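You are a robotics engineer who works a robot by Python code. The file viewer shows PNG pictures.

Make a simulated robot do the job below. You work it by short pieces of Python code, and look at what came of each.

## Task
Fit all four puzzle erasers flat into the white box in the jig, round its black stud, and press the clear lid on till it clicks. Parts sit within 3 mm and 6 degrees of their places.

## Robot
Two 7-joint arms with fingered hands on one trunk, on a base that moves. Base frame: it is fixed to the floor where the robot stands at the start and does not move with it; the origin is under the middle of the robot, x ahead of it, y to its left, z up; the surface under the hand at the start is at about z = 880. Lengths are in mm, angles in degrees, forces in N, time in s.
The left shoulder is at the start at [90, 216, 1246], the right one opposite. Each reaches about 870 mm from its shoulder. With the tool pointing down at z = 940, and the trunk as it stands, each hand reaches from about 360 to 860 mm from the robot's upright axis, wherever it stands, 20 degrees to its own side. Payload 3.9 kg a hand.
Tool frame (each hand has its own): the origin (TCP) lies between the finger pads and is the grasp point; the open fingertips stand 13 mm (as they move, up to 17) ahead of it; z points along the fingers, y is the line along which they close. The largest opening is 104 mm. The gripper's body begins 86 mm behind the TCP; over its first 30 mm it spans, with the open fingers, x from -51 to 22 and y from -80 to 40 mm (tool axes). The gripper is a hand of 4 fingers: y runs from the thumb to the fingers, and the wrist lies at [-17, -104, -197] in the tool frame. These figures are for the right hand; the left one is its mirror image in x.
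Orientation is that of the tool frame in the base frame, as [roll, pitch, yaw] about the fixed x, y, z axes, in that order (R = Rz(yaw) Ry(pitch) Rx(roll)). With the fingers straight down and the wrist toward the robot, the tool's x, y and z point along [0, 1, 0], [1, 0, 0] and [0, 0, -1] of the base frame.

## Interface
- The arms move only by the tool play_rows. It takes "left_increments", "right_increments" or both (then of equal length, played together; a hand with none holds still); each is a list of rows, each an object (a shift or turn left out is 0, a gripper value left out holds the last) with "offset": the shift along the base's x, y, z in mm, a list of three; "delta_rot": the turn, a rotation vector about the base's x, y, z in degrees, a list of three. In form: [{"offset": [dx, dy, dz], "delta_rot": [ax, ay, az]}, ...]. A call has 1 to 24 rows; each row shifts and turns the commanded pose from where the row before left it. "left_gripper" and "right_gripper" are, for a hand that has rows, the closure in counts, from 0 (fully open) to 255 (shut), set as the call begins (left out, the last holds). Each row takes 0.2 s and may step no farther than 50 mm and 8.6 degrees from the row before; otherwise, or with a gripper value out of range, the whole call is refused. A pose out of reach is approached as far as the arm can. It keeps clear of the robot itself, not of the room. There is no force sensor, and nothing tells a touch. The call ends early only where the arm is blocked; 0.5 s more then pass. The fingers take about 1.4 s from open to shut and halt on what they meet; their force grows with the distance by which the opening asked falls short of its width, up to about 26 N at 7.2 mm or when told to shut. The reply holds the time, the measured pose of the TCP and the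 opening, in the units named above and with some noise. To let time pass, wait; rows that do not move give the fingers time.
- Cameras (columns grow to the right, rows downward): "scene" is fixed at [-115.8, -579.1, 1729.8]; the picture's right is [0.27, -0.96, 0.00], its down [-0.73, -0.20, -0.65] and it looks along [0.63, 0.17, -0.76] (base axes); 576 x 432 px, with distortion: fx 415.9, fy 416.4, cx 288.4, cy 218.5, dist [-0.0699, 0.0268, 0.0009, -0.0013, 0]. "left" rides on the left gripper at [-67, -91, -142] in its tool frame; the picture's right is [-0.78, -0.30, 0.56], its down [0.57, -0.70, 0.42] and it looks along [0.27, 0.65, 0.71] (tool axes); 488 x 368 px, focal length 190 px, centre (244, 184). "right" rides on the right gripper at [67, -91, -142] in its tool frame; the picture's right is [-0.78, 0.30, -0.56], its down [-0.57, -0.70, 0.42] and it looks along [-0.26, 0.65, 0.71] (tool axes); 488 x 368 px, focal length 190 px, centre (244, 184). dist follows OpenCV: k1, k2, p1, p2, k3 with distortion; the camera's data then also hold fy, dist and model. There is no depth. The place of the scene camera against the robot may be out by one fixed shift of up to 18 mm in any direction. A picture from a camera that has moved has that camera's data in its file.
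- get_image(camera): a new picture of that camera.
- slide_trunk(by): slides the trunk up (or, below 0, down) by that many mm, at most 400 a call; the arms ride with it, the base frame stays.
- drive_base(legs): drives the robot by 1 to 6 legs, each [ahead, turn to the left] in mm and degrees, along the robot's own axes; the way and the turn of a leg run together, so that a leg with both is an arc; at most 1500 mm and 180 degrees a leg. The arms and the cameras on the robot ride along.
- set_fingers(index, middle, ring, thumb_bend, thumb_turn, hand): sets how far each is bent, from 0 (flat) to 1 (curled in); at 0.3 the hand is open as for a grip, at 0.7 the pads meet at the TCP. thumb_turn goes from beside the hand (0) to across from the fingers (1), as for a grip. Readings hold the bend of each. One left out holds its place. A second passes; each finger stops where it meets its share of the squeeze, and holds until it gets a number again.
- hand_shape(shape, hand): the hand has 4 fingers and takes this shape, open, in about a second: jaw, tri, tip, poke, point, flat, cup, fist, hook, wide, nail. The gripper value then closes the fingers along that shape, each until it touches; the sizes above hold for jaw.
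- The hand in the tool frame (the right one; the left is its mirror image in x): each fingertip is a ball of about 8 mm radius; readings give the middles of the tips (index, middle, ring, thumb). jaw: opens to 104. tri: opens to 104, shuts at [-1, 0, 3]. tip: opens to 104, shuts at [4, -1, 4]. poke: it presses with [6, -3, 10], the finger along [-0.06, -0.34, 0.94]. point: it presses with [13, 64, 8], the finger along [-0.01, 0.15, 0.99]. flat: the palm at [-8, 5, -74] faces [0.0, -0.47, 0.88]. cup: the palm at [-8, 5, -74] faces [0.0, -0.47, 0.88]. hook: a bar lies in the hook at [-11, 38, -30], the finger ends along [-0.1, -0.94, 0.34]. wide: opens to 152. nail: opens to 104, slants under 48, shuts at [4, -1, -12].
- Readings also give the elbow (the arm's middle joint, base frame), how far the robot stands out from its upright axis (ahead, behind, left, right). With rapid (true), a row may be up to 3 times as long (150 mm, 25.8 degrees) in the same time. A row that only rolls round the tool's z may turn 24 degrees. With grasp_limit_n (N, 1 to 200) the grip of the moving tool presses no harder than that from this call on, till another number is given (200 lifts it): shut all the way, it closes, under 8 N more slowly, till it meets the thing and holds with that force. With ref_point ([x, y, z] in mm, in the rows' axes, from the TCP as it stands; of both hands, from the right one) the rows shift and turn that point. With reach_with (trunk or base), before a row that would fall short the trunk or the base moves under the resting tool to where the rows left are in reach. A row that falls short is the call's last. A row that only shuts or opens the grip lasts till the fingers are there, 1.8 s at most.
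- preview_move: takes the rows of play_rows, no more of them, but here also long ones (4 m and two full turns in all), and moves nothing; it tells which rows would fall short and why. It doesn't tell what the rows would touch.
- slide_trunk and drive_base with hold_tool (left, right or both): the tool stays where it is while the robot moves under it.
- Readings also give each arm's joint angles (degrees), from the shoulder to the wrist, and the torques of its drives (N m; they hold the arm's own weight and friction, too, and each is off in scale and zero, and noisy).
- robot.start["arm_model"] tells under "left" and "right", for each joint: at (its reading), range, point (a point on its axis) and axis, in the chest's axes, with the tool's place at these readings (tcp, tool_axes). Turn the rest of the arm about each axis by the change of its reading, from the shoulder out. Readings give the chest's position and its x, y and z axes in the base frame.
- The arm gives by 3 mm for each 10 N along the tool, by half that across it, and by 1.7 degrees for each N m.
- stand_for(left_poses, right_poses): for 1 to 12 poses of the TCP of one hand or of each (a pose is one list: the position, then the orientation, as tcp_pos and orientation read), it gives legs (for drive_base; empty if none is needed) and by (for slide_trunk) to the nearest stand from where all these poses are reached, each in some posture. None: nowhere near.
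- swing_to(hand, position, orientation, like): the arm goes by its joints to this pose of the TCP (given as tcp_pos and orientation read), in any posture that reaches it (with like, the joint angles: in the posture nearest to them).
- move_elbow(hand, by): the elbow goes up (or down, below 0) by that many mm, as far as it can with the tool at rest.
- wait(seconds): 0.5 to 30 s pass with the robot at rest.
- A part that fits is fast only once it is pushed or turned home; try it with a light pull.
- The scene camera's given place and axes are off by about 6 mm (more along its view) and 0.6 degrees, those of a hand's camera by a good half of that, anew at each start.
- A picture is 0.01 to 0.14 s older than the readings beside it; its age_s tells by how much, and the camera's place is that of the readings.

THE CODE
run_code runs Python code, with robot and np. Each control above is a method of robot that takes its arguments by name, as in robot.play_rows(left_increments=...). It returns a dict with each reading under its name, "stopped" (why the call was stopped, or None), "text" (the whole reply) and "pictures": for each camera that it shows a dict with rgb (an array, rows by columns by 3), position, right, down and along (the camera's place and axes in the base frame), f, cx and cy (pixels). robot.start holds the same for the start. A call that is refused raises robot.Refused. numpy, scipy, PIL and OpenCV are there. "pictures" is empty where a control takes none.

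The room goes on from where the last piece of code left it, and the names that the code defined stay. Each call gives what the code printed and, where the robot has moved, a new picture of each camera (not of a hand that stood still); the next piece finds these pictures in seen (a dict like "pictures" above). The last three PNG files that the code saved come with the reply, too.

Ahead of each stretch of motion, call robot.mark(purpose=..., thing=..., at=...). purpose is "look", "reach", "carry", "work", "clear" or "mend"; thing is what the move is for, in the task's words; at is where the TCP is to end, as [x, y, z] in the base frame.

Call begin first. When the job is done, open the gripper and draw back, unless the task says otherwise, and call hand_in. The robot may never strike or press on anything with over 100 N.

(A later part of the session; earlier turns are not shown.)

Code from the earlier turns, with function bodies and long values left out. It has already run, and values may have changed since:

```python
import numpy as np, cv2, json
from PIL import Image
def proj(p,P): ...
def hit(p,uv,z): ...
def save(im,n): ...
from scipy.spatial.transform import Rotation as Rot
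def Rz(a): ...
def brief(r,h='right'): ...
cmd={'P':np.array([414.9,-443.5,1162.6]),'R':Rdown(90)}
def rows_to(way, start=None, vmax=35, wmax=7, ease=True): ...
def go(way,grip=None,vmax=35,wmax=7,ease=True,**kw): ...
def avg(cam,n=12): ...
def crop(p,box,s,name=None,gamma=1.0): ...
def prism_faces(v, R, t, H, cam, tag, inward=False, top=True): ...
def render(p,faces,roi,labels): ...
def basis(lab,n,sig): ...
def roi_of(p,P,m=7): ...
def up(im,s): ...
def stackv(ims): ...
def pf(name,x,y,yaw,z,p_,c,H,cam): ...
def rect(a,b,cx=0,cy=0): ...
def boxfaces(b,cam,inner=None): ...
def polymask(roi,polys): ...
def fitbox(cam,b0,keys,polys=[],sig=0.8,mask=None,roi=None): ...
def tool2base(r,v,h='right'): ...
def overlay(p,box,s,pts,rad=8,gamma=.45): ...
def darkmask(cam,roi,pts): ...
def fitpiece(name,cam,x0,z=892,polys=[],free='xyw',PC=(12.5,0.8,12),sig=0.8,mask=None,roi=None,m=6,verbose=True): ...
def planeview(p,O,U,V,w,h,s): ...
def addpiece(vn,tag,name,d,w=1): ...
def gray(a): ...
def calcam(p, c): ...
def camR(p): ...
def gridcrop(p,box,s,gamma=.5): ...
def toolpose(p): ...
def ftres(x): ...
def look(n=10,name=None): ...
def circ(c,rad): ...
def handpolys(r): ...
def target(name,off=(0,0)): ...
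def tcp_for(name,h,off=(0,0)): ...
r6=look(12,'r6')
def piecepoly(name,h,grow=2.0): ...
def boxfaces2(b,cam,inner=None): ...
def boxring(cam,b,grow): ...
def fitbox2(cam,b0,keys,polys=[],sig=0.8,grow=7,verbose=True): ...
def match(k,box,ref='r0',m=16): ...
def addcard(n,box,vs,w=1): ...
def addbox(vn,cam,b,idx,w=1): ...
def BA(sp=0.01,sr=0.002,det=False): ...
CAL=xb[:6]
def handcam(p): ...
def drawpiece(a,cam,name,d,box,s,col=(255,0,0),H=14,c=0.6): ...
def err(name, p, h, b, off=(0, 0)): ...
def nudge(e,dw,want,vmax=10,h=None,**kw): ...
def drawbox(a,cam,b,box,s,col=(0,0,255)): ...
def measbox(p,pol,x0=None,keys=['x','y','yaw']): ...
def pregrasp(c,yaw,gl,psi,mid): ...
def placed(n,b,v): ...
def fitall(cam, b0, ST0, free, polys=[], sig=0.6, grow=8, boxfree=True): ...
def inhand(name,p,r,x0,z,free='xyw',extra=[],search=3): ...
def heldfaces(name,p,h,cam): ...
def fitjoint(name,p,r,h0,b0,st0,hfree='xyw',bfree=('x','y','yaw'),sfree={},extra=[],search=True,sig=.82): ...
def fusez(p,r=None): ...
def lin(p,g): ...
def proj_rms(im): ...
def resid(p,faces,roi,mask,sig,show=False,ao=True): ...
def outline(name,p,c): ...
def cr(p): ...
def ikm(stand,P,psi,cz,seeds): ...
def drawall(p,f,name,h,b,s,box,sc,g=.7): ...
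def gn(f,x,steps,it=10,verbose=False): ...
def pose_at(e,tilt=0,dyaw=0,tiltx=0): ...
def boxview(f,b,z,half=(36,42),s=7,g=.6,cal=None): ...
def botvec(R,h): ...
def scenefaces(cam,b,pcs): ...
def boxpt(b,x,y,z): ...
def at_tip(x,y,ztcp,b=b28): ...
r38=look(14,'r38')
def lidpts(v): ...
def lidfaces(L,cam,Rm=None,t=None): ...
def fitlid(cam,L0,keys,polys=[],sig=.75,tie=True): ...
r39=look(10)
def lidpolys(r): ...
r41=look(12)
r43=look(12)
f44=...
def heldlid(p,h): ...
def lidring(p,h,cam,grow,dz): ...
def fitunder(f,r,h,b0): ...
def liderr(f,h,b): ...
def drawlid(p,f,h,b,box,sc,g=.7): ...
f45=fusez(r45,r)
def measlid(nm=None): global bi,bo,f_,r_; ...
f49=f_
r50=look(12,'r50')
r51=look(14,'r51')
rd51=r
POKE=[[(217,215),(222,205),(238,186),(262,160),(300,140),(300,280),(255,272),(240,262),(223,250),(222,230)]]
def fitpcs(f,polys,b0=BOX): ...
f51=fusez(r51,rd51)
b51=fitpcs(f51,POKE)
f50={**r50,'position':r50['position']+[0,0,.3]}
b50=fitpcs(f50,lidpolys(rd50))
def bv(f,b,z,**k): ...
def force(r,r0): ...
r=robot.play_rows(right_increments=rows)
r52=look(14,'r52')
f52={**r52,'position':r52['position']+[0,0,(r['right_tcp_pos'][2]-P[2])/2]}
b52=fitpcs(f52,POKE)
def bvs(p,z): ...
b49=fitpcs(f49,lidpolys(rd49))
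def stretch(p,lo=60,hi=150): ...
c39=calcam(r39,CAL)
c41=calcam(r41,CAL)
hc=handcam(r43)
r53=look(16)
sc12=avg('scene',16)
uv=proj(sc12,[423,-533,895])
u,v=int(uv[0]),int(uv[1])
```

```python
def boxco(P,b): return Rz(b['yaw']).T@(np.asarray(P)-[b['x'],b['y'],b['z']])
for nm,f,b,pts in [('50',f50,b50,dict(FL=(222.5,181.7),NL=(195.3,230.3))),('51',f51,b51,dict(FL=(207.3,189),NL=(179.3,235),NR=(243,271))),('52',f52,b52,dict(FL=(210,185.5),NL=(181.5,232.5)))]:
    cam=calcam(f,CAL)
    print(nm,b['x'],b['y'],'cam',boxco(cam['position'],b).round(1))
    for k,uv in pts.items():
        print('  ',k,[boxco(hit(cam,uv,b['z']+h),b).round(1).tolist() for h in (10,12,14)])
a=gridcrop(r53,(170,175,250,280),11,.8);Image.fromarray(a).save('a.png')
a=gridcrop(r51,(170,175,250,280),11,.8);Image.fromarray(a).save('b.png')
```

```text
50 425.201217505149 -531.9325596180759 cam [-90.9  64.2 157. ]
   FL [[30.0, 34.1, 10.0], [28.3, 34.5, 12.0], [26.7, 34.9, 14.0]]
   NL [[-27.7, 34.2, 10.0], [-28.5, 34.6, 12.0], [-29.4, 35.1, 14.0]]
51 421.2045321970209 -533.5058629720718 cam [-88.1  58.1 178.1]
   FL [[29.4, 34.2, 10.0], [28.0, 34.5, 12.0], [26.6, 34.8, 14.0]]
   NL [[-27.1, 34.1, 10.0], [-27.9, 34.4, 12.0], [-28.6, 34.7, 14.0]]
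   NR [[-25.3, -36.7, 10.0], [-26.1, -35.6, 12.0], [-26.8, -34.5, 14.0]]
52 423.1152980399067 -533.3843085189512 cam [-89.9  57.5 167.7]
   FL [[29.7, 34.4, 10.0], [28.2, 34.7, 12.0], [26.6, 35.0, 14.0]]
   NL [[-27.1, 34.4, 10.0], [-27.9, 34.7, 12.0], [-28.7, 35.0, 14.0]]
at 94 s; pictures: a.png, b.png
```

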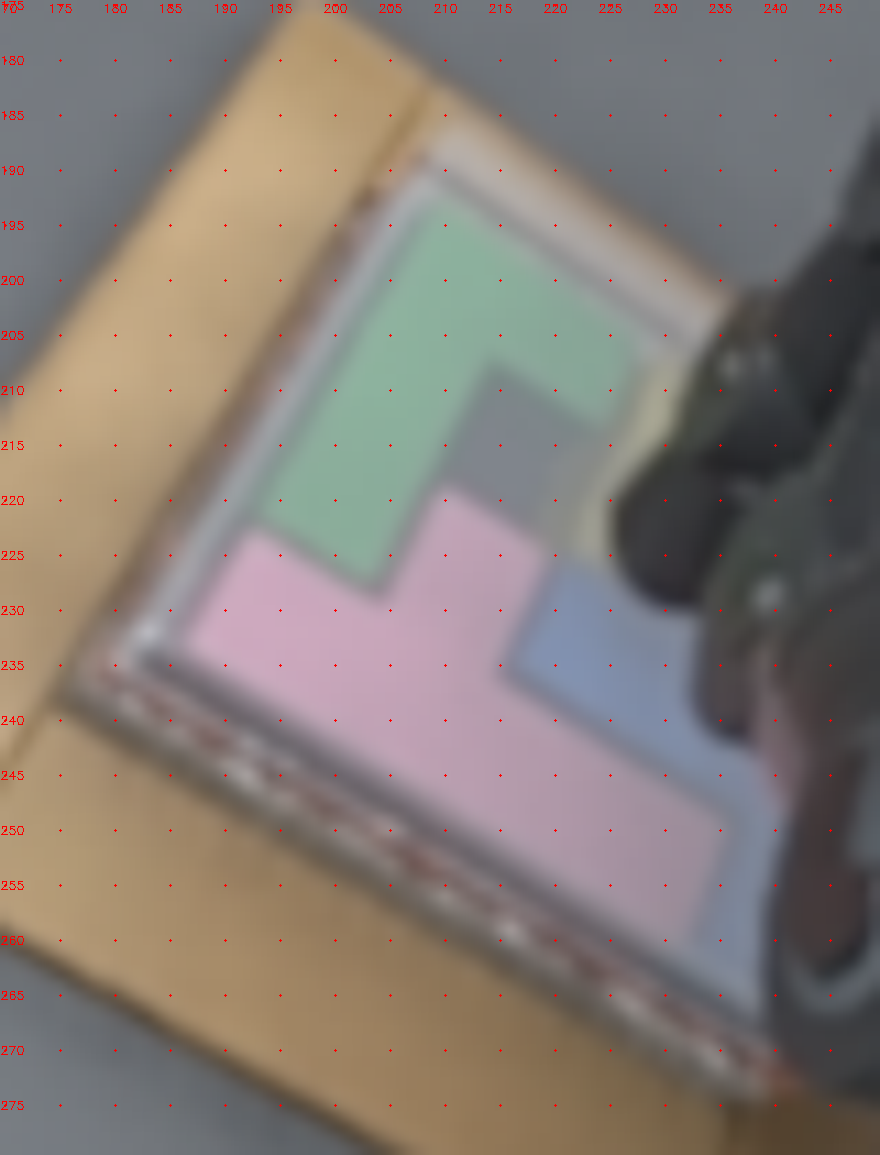

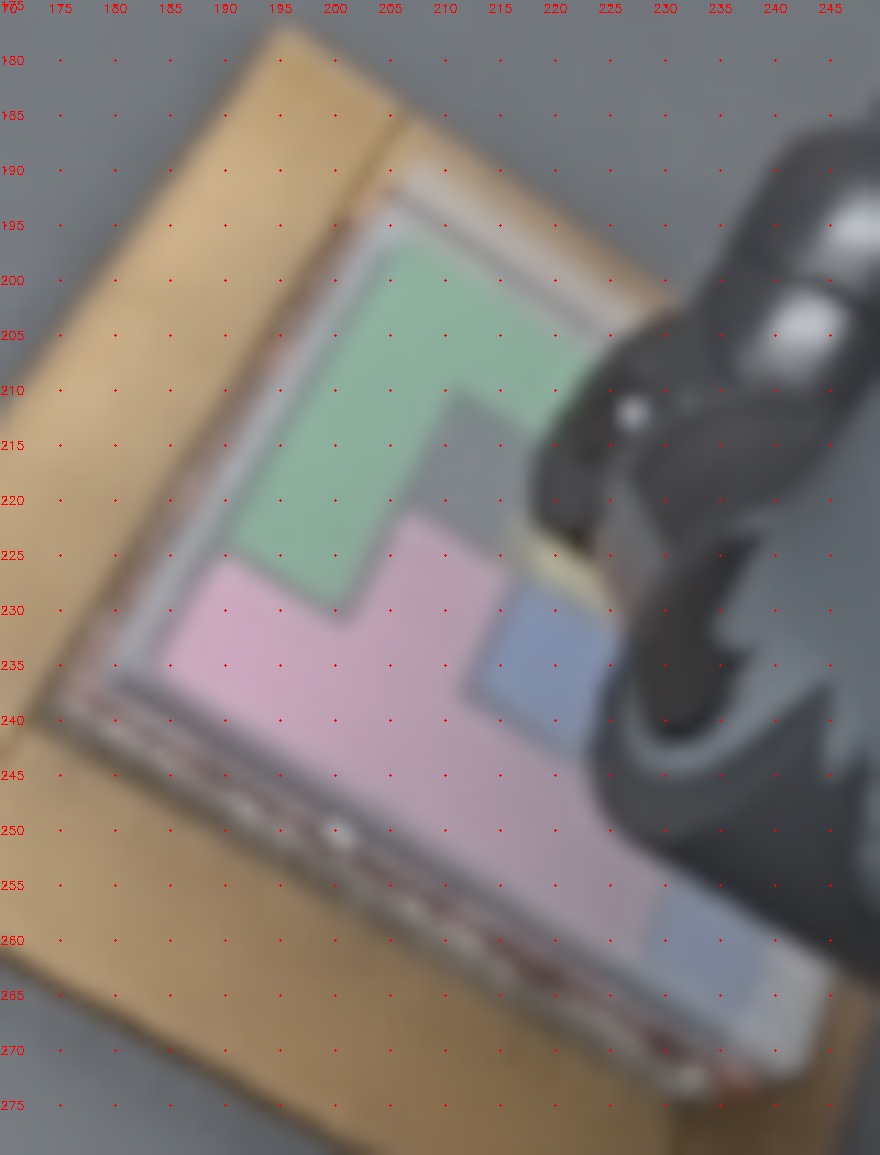

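```python
print(rd51['text'])
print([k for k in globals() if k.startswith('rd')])
try:
    print(r['text'])
except Exception as e: print(e)
g=robot.get_image('right');print(g['text'])
```

```text
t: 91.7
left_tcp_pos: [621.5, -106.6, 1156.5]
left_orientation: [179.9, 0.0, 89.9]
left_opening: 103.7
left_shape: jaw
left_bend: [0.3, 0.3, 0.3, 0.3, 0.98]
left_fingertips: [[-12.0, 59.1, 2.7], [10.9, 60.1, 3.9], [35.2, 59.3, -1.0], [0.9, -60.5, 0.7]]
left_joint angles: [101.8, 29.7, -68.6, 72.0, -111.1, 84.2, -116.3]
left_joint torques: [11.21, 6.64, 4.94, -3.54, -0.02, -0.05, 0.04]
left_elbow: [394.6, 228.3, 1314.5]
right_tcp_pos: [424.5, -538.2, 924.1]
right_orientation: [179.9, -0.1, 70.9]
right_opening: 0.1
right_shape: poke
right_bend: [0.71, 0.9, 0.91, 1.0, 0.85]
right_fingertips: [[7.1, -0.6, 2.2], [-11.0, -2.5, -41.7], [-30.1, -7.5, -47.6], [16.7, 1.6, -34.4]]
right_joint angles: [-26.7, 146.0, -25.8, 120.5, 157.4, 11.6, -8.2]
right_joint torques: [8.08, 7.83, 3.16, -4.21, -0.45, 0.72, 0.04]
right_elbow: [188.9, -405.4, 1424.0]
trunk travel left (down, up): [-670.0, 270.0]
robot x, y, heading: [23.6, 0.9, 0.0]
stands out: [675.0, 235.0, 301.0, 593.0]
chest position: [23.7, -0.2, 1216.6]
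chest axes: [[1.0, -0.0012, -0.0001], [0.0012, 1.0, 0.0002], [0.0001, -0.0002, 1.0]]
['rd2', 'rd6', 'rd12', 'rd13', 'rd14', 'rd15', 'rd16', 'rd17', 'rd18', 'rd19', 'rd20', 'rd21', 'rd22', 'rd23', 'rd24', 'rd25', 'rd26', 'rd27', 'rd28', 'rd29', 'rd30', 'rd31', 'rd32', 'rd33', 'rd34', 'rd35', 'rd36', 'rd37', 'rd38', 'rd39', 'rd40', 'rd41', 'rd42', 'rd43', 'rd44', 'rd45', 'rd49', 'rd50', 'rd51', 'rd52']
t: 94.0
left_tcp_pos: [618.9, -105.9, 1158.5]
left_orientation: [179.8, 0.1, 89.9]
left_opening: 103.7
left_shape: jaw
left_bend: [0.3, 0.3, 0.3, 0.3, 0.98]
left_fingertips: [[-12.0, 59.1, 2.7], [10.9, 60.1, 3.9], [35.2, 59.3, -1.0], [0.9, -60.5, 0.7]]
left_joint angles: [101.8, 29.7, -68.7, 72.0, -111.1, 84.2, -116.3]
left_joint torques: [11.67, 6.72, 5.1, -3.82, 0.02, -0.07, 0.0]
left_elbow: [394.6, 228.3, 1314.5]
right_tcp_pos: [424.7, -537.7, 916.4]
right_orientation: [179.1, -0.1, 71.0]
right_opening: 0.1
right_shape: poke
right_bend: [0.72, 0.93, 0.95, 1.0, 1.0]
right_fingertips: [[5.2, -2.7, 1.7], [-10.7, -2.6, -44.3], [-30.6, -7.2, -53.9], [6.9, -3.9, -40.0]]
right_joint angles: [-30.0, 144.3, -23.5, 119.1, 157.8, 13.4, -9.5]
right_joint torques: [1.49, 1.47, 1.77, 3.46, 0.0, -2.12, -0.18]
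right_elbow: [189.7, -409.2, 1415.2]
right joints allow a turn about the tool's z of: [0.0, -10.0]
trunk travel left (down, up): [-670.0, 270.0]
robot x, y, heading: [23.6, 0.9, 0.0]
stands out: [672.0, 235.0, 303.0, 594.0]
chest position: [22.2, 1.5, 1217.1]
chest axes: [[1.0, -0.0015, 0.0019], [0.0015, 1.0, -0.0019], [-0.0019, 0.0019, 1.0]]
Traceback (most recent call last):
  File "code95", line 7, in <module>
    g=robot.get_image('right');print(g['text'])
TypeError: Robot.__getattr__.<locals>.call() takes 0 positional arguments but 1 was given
at 94 s; pictures: none, as the robot has not moved
```

```python
for k in sorted([k for k in globals() if k.startswith('rd') and k[2:].isdigit()],key=lambda s:int(s[2:])):
    d=globals()[k]
    try:
        P=np.array(d['right_tcp_pos']);T=Rot.from_euler('xyz',d['right_orientation'],degrees=True).as_matrix()
        tips=P+np.array(d['right_fingertips'])@T.T
        print(k,d['t'],P,d['right_shape'],d['right_opening'],'tipz',tips[:,2].round(1),d['right_joint torques'])
    except Exception as e: print(k,e)
print(CAL)
print(POKE)
```

```text
rd2 4.5 [ 424.6 -430.9  917.6] nail 47.8 tipz [930.  963.2 972.  931.4] [5.74, 7.22, 7.69, 5.27, -1.51, 0.16, 0.04]
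rd6 12.4 [ 433.9 -553.4  913.5] nail 31.3 tipz [924.1 970.1 975.9 926.3] [7.05, 15.05, 10.08, 3.32, -0.05, 0.32, 0.12]
rd12 22.4 [ 519.5 -192.6  883.1] nail 19.7 tipz [895.3 934.1 941.2 896.6] [11.09, 2.06, 7.71, 5.77, -1.41, -0.07, 0.05]
rd13 23.6 [ 519.2 -190.   914.9] nail 18.8 tipz [927.3 970.2 976.8 928.4] [12.0, 1.99, 7.52, 5.77, -1.52, 0.01, 0.06]
rd14 26.6 [ 413.5 -526.5  906.7] nail 18.8 tipz [919.1 962.  968.6 920.1] [3.59, 8.23, 9.51, 4.36, -1.38, 0.48, 0.1]
rd15 27.3 [ 414.8 -522.2  895.4] nail 18.8 tipz [907.8 950.7 957.3 908.2] [2.86, 7.71, 9.51, 4.47, -1.31, 0.58, 0.1]
rd16 28.6 [ 414.5 -522.1  890.4] nail 19.0 tipz [902.8 945.7 952.2 903.3] [1.83, 7.33, 8.69, 3.36, -1.0, 0.24, 0.0]
rd17 30.1 [ 413.4 -521.9  889.4] nail 29.5 tipz [901.1 944.7 951.8 902.4] [2.84, 8.24, 9.74, 3.03, -1.45, 0.31, 0.05]
rd18 33.5 [ 529.5 -749.6  913.2] nail 47.0 tipz [924.7 958.9 967.5 926. ] [10.13, 16.54, 8.43, 3.24, -1.14, 0.91, 0.09]
rd19 34.7 [ 529.5 -747.4  882.2] nail 47.0 tipz [893.8 928.  936.6 894.9] [10.17, 16.87, 8.25, 3.19, -1.02, 0.8, 0.12]
rd20 36.5 [ 530.  -749.9  883.3] nail 32.5 tipz [895.2 933.  941.2 896.1] [10.26, 16.35, 7.93, 3.19, -1.04, 0.76, 0.04]
rd21 37.8 [ 527.4 -749.4  915.3] nail 31.8 tipz [927.2 970.6 977.4 927.9] [10.85, 16.5, 8.39, 2.68, -1.0, 0.78, 0.03]
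rd22 40.6 [ 406.6 -541.6  909.5] nail 31.3 tipz [921.5 965.3 971.8 921.2] [8.46, 10.45, 9.64, 2.75, -1.27, -0.37, 0.04]
rd23 41.4 [ 405.5 -540.9  903.3] nail 31.6 tipz [915.3 959.1 965.6 916.3] [8.17, 10.42, 8.96, 2.75, -1.12, -0.36, 0.07]
rd24 42.4 [ 405.  -541.1  906.3] nail 31.6 tipz [917.3 963.  972.3 918.4] [8.92, 11.75, 10.0, 2.59, -1.33, -0.53, 0.05]
rd25 43.2 [ 404.3 -539.7  903.8] nail 31.7 tipz [914.9 960.5 969.7 915.9] [8.29, 10.48, 8.85, 1.47, -0.86, -0.43, 0.0]
rd26 44.4 [ 405.4 -540.5  902. ] nail 31.7 tipz [913.  958.7 968.  914.1] [9.33, 11.4, 9.82, 1.34, -1.27, -0.67, 0.09]
rd27 46.0 [ 404.7 -539.3  895.3] nail 31.7 tipz [907.3 950.9 957.  908.5] [8.35, 11.72, 9.33, 0.99, -1.18, -0.54, 0.04]
rd28 47.3 [ 404.8 -539.4  895.3] nail 39.8 tipz [905.9 950.9 957.1 908.3] [8.21, 11.68, 9.4, 1.01, -1.22, -0.5, 0.03]
rd29 49.1 [ 411.9 -525.8  898.5] nail 40.1 tipz [909.5 944.4 952.6 911.1] [9.25, 10.94, 9.22, 1.16, -1.3, -0.6, 0.06]
rd30 52.7 [ 386.4 -823.6  912.1] nail 47.7 tipz [923.5 958.  966.2 925.2] [5.66, 19.71, 7.21, -2.28, -0.73, 0.84, 0.08]
rd31 54.1 [ 384.8 -821.   884.4] nail 47.7 tipz [895.7 930.3 938.6 897.5] [5.7, 19.6, 7.38, -1.79, -0.53, 0.87, 0.1]
rd32 55.4 [ 384.8 -821.   884.5] nail 33.0 tipz [896.  933.5 941.2 897.5] [6.12, 18.76, 7.56, -2.03, -0.61, 0.83, 0.05]
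rd33 56.6 [ 386.8 -821.9  916.8] nail 32.1 tipz [928.3 970.9 980.2 929.5] [6.51, 18.46, 7.99, -2.96, -0.75, 0.69, 0.02]
rd34 61.7 [ 438.6 -506.   911.9] nail 32.1 tipz [923.5 966.  974.9 924.5] [12.89, 11.94, 8.83, 0.73, -0.61, -0.59, 0.03]
rd35 62.5 [ 440.3 -504.7  902.6] nail 32.0 tipz [914.2 956.7 965.6 915. ] [12.97, 11.84, 8.72, 0.78, -0.54, -0.63, 0.06]
rd36 63.8 [ 437.6 -507.3  896.1] nail 32.0 tipz [907.7 950.2 959.1 908.5] [12.68, 11.85, 8.75, 0.96, -0.55, -0.63, 0.02]
rd37 64.6 [ 437.3 -506.   895.8] nail 32.0 tipz [907.4 949.9 958.8 908.2] [11.97, 11.79, 8.74, 1.47, -0.39, -0.46, 0.06]
rd38 66.6 [ 438.4 -505.6  894.4] nail 41.4 tipz [907.2 948.5 957.4 907.2] [11.56, 10.78, 8.09, 1.03, -0.33, -0.35, 0.07]
rd39 74.3 [ 676.3 -745.4  940.2] tri 101.2 tipz [936.8 936.1 994.9 938.7] [9.73, 17.34, 7.13, -0.96, -0.19, 0.55, 0.07]
rd40 75.7 [ 682.  -745.6  898.1] tri 68.6 tipz [894.  894.9 954.8 894. ] [10.24, 17.06, 5.97, 0.14, -0.25, 0.58, 0.11]
rd41 76.4 [ 681.5 -746.7  893.3] tri 69.5 tipz [889.9 889.5 947.8 890. ] [10.14, 17.06, 5.86, 0.41, -0.16, 0.55, 0.12]
rd42 77.7 [ 681.2 -746.9  893.4] tri 53.3 tipz [889.7 890.4 948.5 890.5] [10.49, 16.41, 6.12, -0.01, -0.18, 0.49, 0.06]
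rd43 79.1 [ 682.8 -745.5  933.2] tri 52.3 tipz [928.9 929.7 997.  930.3] [10.56, 16.62, 6.96, -0.55, -0.3, 0.4, 0.07]
rd44 83.3 [ 424.4 -531.6  921.1] tri 52.1 tipz [916.9 917.6 984.8 918.2] [8.46, 6.75, 2.88, -4.32, -0.43, 0.81, 0.12]
rd45 84.2 [ 422.1 -533.4  913.7] tri 52.1 tipz [909.5 910.1 977.4 910.8] [7.84, 6.54, 3.11, -4.23, -0.41, 0.97, 0.06]
rd49 87.7 [ 423.  -530.1  905.8] tri 52.1 tipz [901.6 902.3 970.4 902.9] [7.45, 5.66, 2.11, -3.13, -0.25, 0.48, 0.02]
rd50 89.1 [ 423.2 -531.3  902.9] tri 67.7 tipz [898.8 898.9 958.  900.2] [8.54, 6.89, 2.85, -3.87, -0.35, 0.83, 0.07]
rd51 91.7 [ 424.5 -538.2  924.1] poke 0.1 tipz [921.9 965.8 971.6 958.5] [8.08, 7.83, 3.16, -4.21, -0.45, 0.72, 0.04]
rd52 94.0 [ 424.7 -537.7  916.4] poke 0.1 tipz [914.7 960.6 970.1 956.3] [1.49, 1.47, 1.77, 3.46, 0.0, -2.12, -0.18]
[ 2.72471522 -0.08016165 -0.89958939  0.24553327  0.08076966  0.04369029]
[[(217, 215), (222, 205), (238, 186), (262, 160), (300, 140), (300, 280), (255, 272), (240, 262), (223, 250), (222, 230)]]
at 94 s; pictures: none, as the robot has not moved
```

```python
names=[k for k in globals() if k[0]=='r' and k[1:].isdigit()]
names.sort(key=lambda s:int(s[1:]))
for k in names:
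    p=globals()[k]
    if isinstance(p,dict) and 'rgb' in p:
        print(k,np.round(p['position']-np.array([423,-533,890.3])).tolist(),proj(p,[423,-533,890.3]).round().tolist(),end=' | ')
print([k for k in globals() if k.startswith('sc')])
crop(sc12,(0,0,576,432),2,'c.png',.8)
def around(p,P,h,s,g=.8):
    u,v=proj(p,P).round().astype(int);return crop(p,(u-h,v-h,u+h,v+h),s,None,g)
Image.fromarray(np.hstack([around(r6,[423,-533,890],60,6),around(r38,[423,-533,890],60,6)])).save('a.png')
Image.fromarray(np.hstack([around(r39,[682,-746,886],60,6),around(r43,[682,-746,925],60,6)])).save('b.png')
```

```text
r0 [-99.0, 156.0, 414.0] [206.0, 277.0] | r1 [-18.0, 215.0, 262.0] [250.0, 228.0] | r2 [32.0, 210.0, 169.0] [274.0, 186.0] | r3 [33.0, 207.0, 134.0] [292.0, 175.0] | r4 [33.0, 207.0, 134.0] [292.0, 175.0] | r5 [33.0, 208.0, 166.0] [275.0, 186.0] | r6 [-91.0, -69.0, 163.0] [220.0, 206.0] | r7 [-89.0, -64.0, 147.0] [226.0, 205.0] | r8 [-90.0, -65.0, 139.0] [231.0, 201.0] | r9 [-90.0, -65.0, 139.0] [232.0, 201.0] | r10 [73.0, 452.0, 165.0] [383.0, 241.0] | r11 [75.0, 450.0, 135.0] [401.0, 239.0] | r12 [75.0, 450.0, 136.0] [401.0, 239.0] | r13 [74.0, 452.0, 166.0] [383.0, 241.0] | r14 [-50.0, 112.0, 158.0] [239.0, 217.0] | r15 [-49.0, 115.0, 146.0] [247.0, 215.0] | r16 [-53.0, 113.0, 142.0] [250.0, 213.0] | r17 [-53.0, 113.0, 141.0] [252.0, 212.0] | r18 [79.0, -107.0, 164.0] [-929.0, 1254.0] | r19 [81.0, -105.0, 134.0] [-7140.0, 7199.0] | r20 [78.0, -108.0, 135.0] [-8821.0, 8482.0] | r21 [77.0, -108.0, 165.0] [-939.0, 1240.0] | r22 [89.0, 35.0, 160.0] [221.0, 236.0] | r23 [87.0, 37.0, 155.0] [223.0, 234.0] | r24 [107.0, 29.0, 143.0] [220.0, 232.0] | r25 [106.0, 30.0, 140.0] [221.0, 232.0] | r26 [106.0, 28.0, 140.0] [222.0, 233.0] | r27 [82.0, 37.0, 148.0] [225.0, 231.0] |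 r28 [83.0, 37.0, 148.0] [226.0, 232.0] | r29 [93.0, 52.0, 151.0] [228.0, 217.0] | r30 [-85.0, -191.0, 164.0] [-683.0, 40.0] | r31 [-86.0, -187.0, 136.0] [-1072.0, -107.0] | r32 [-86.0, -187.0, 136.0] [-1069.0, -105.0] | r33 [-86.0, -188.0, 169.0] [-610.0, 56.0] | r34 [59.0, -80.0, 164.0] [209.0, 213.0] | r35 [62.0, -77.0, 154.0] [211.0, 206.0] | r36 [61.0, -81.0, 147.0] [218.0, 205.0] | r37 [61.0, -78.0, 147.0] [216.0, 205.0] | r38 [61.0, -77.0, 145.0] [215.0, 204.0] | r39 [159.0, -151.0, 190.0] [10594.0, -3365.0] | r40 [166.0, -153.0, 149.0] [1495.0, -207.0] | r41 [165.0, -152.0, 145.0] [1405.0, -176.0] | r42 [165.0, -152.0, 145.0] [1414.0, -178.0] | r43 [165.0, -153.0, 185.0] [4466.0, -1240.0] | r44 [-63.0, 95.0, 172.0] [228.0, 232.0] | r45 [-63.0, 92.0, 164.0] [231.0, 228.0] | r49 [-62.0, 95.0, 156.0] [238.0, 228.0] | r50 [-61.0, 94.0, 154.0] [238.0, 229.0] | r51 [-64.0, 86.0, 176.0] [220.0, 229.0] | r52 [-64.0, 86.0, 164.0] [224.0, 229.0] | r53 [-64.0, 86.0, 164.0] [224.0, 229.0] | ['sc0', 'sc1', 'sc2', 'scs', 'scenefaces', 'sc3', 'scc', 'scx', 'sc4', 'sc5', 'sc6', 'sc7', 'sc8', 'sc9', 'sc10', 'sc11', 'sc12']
at 94 s; pictures: c.png, a.png, b.png
```

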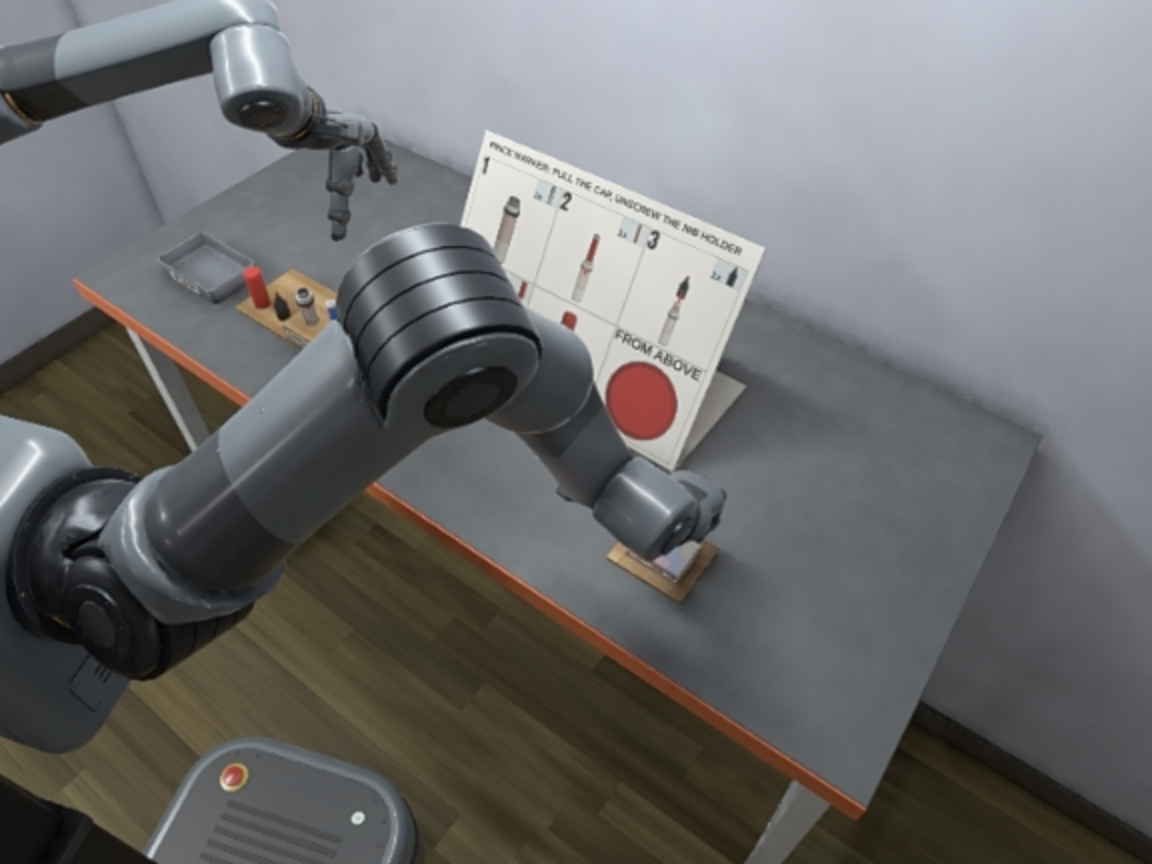

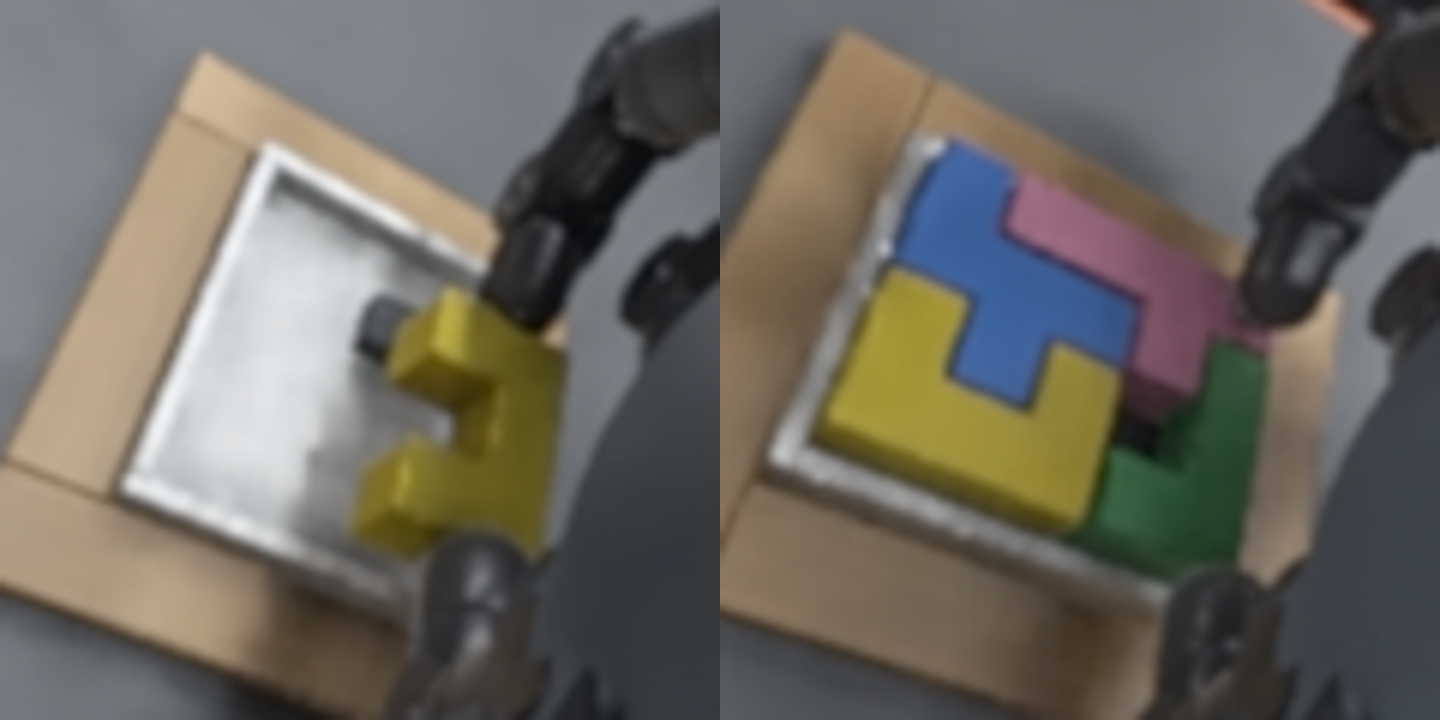

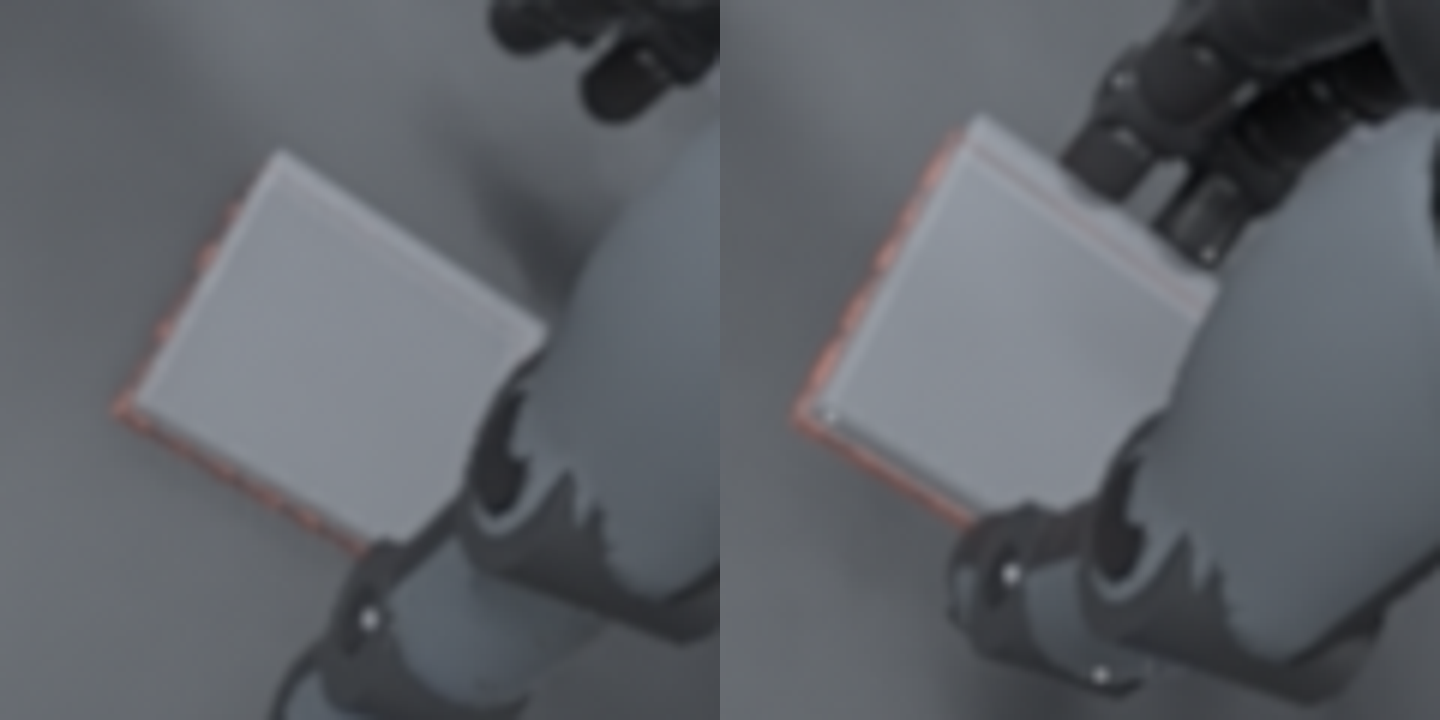

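```python
from scipy.ndimage import map_coordinates
import matplotlib
HAS=True
try:
    matplotlib.use('Agg');import matplotlib.pyplot as plt
except Exception as e: HAS=False;print(e)
```

```text
Traceback (most recent call last):
  File "code98", line 3, in <module>
    import matplotlib
ModuleNotFoundError: No module named 'matplotlib'
at 94 s; pictures: none, as the robot has not moved
```

```python
f53=r53;b53=fitpcs(f53,POKE)
def prof(f,b,z,axis,rng,span):
    cam=calcam(f,CAL);s=np.arange(rng[0],rng[1],.1);t=np.arange(span[0],span[1],.25);S,T=np.meshgrid(s,t)
    L=np.stack([S,T,0*S+z] if axis==0 else [T,S,0*S+z],-1)
    uv=proj(cam,L@Rz(b['yaw']).T+[b['x'],b['y'],b['z']]).astype(np.float32)
    im=cv2.remap(np.asarray(f['rgb'],np.float32),uv[...,0],uv[...,1],cv2.INTER_CUBIC)
    return s,im.mean(0),boxco(cam['position'],b)
def plotp(s,c,title,W=600,H=200):
    im=np.full((H+30,W,3),255,np.uint8);X=lambda v:((v-s[0])/(s[-1]-s[0])*(W-1)).astype(int)
    im[H:]=cv2.resize(np.clip(c,0,255).astype(np.uint8)[None],(W,30))
    for v in np.arange(np.ceil(s[0]),s[-1]):
        x=int(X(np.array(v)));cv2.line(im,(x,0),(x,H),(225,225,225) if v%5 else (150,150,150),1)
        if v%5==0: cv2.putText(im,'%d'%v,(x+2,H-3),0,.4,(0,0,0),1)
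    for k,col in enumerate([(255,0,0),(0,160,0),(0,0,255)]):
        cv2.polylines(im,[np.stack([X(s),(H-(c[:,k]-40)).astype(int)],1)],False,col,1,cv2.LINE_AA)
    cv2.putText(im,title,(4,14),0,.45,(0,0,0),1);return im
sets=[('44',f44,b50),('45',f45,b50),('49',f49,b49),('50',f50,b50),('51',f51,b51),('53',f53,b53)]
rows_=[]
for nm,f,b in sets:
    s,c,cp=prof(f,b,7.7,0,(-42,-20),(10,28));a=plotp(s,c,nm+' near '+str(cp.round(1)),500)
    s,c,cp=prof(f,b,7.7,0,(20,42),(18,30));a2=plotp(s,c,nm+' far',500)
    s,c,cp=prof(f,b,7.7,1,(25,45),(-10,20));a3=plotp(s,c,nm+' left',500)
    rows_.append(np.hstack([a,a2,a3]))
Image.fromarray(np.vstack(rows_)).save('a.png')
```

```text
box by pieces [ 422.68 -532.92] 1.25
at 94 s; pictures: a.png
```

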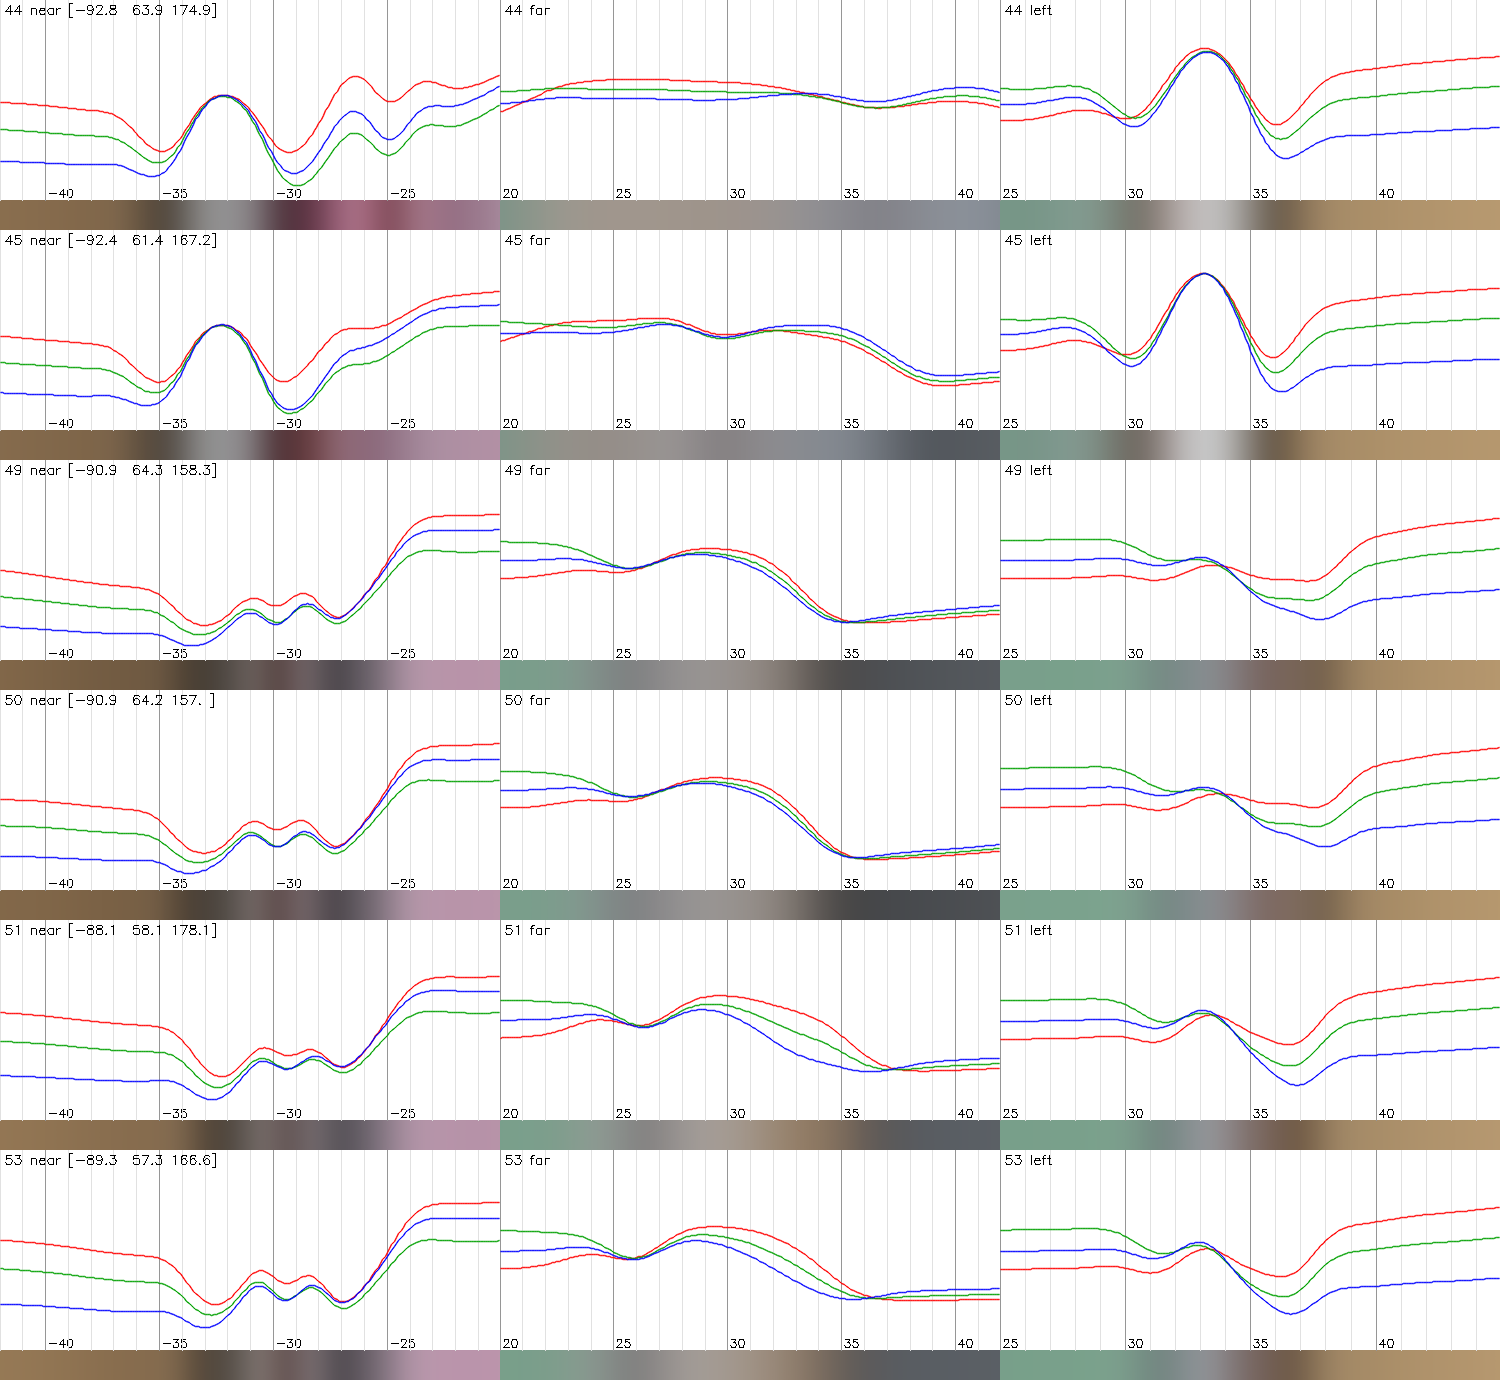

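```python
Pp=cmd['P'].copy();Pp[2]=897.5
robot.mark(purpose='work',thing='clear lid',at=[424.5,-538.5,911])
r=robot.play_rows(right_increments=[{'offset':[0,0,-2.5]},{'offset':[0,0,-2.5]},{'offset':[0,0,-2.0]}]);rd54=r
print(r['stopped']);cmd['P']=Pp
print(r['text']);print('force',force(r,rd51))
r54=look(16);f54=r54;b54=fitpcs(f54,POKE)
rows_=[]
for nm,f,b in [('53',f53,b53),('54',f54,b54)]:
    s,c,cp=prof(f,b,7.7,0,(-42,-20),(10,28));a=plotp(s,c,nm+' near '+str(cp.round(1)),500)
    s,c,cp=prof(f,b,7.7,0,(20,42),(18,30));a2=plotp(s,c,nm+' far',500)
    s,c,cp=prof(f,b,7.7,1,(25,45),(-10,20));a3=plotp(s,c,nm+' left',500)
    rows_.append(np.hstack([a,a2,a3]))
Image.fromarray(np.vstack(rows_)).save('a.png')
Image.fromarray(np.hstack([crop(r53,(165,170,265,290),7,None,.8),crop(r54,(165,170,265,290),7,None,.8)])).save('b.png')
```

```text
None
t: 95.1
left_tcp_pos: [618.6, -102.5, 1158.4]
left_orientation: [179.8, 0.2, 89.8]
left_opening: 103.7
left_shape: jaw
left_bend: [0.3, 0.3, 0.3, 0.3, 0.98]
left_fingertips: [[-12.0, 59.1, 2.7], [10.9, 60.1, 3.9], [35.2, 59.3, -1.0], [0.9, -60.5, 0.7]]
left_joint angles: [101.8, 29.7, -68.7, 72.0, -111.1, 84.2, -116.3]
left_joint torques: [11.25, 6.73, 5.1, -4.0, 0.02, -0.08, 0.01]
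left_elbow: [394.6, 228.3, 1314.5]
right_tcp_pos: [426.8, -539.8, 914.4]
right_orientation: [178.5, -0.3, 71.0]
right_opening: 0.1
right_shape: poke
right_bend: [0.73, 0.93, 0.95, 1.0, 1.0]
right_fingertips: [[6.0, -5.5, 0.8], [-10.7, -2.6, -44.3], [-30.6, -7.2, -53.9], [6.9, -3.9, -40.0]]
right_joint angles: [-30.7, 143.8, -22.9, 118.4, 157.6, 13.6, -9.5]
right_joint torques: [-3.21, -0.58, -0.21, 7.43, 0.53, -4.03, -0.37]
right_elbow: [189.8, -414.3, 1411.6]
right joints allow a turn about the tool's z of: [0.0, -10.0]
trunk travel left (down, up): [-670.0, 270.0]
robot x, y, heading: [23.6, 0.9, 0.0]
stands out: [672.0, 235.0, 304.0, 594.0]
chest position: [21.4, 2.7, 1216.6]
chest axes: [[1.0, -0.0011, 0.0026], [0.0012, 1.0, -0.0028], [-0.0026, 0.0028, 1.0]]
force [ -3.6   5.9 -32.9]
tool [ 428.6  -541.31  914.01] [178.53  -0.21  70.98] cmd [ 420.4  -538.06  897.5 ]
box by pieces [ 424.57 -533.69] 1.67
at 95 s; pictures: scene, a.png, b.png
```

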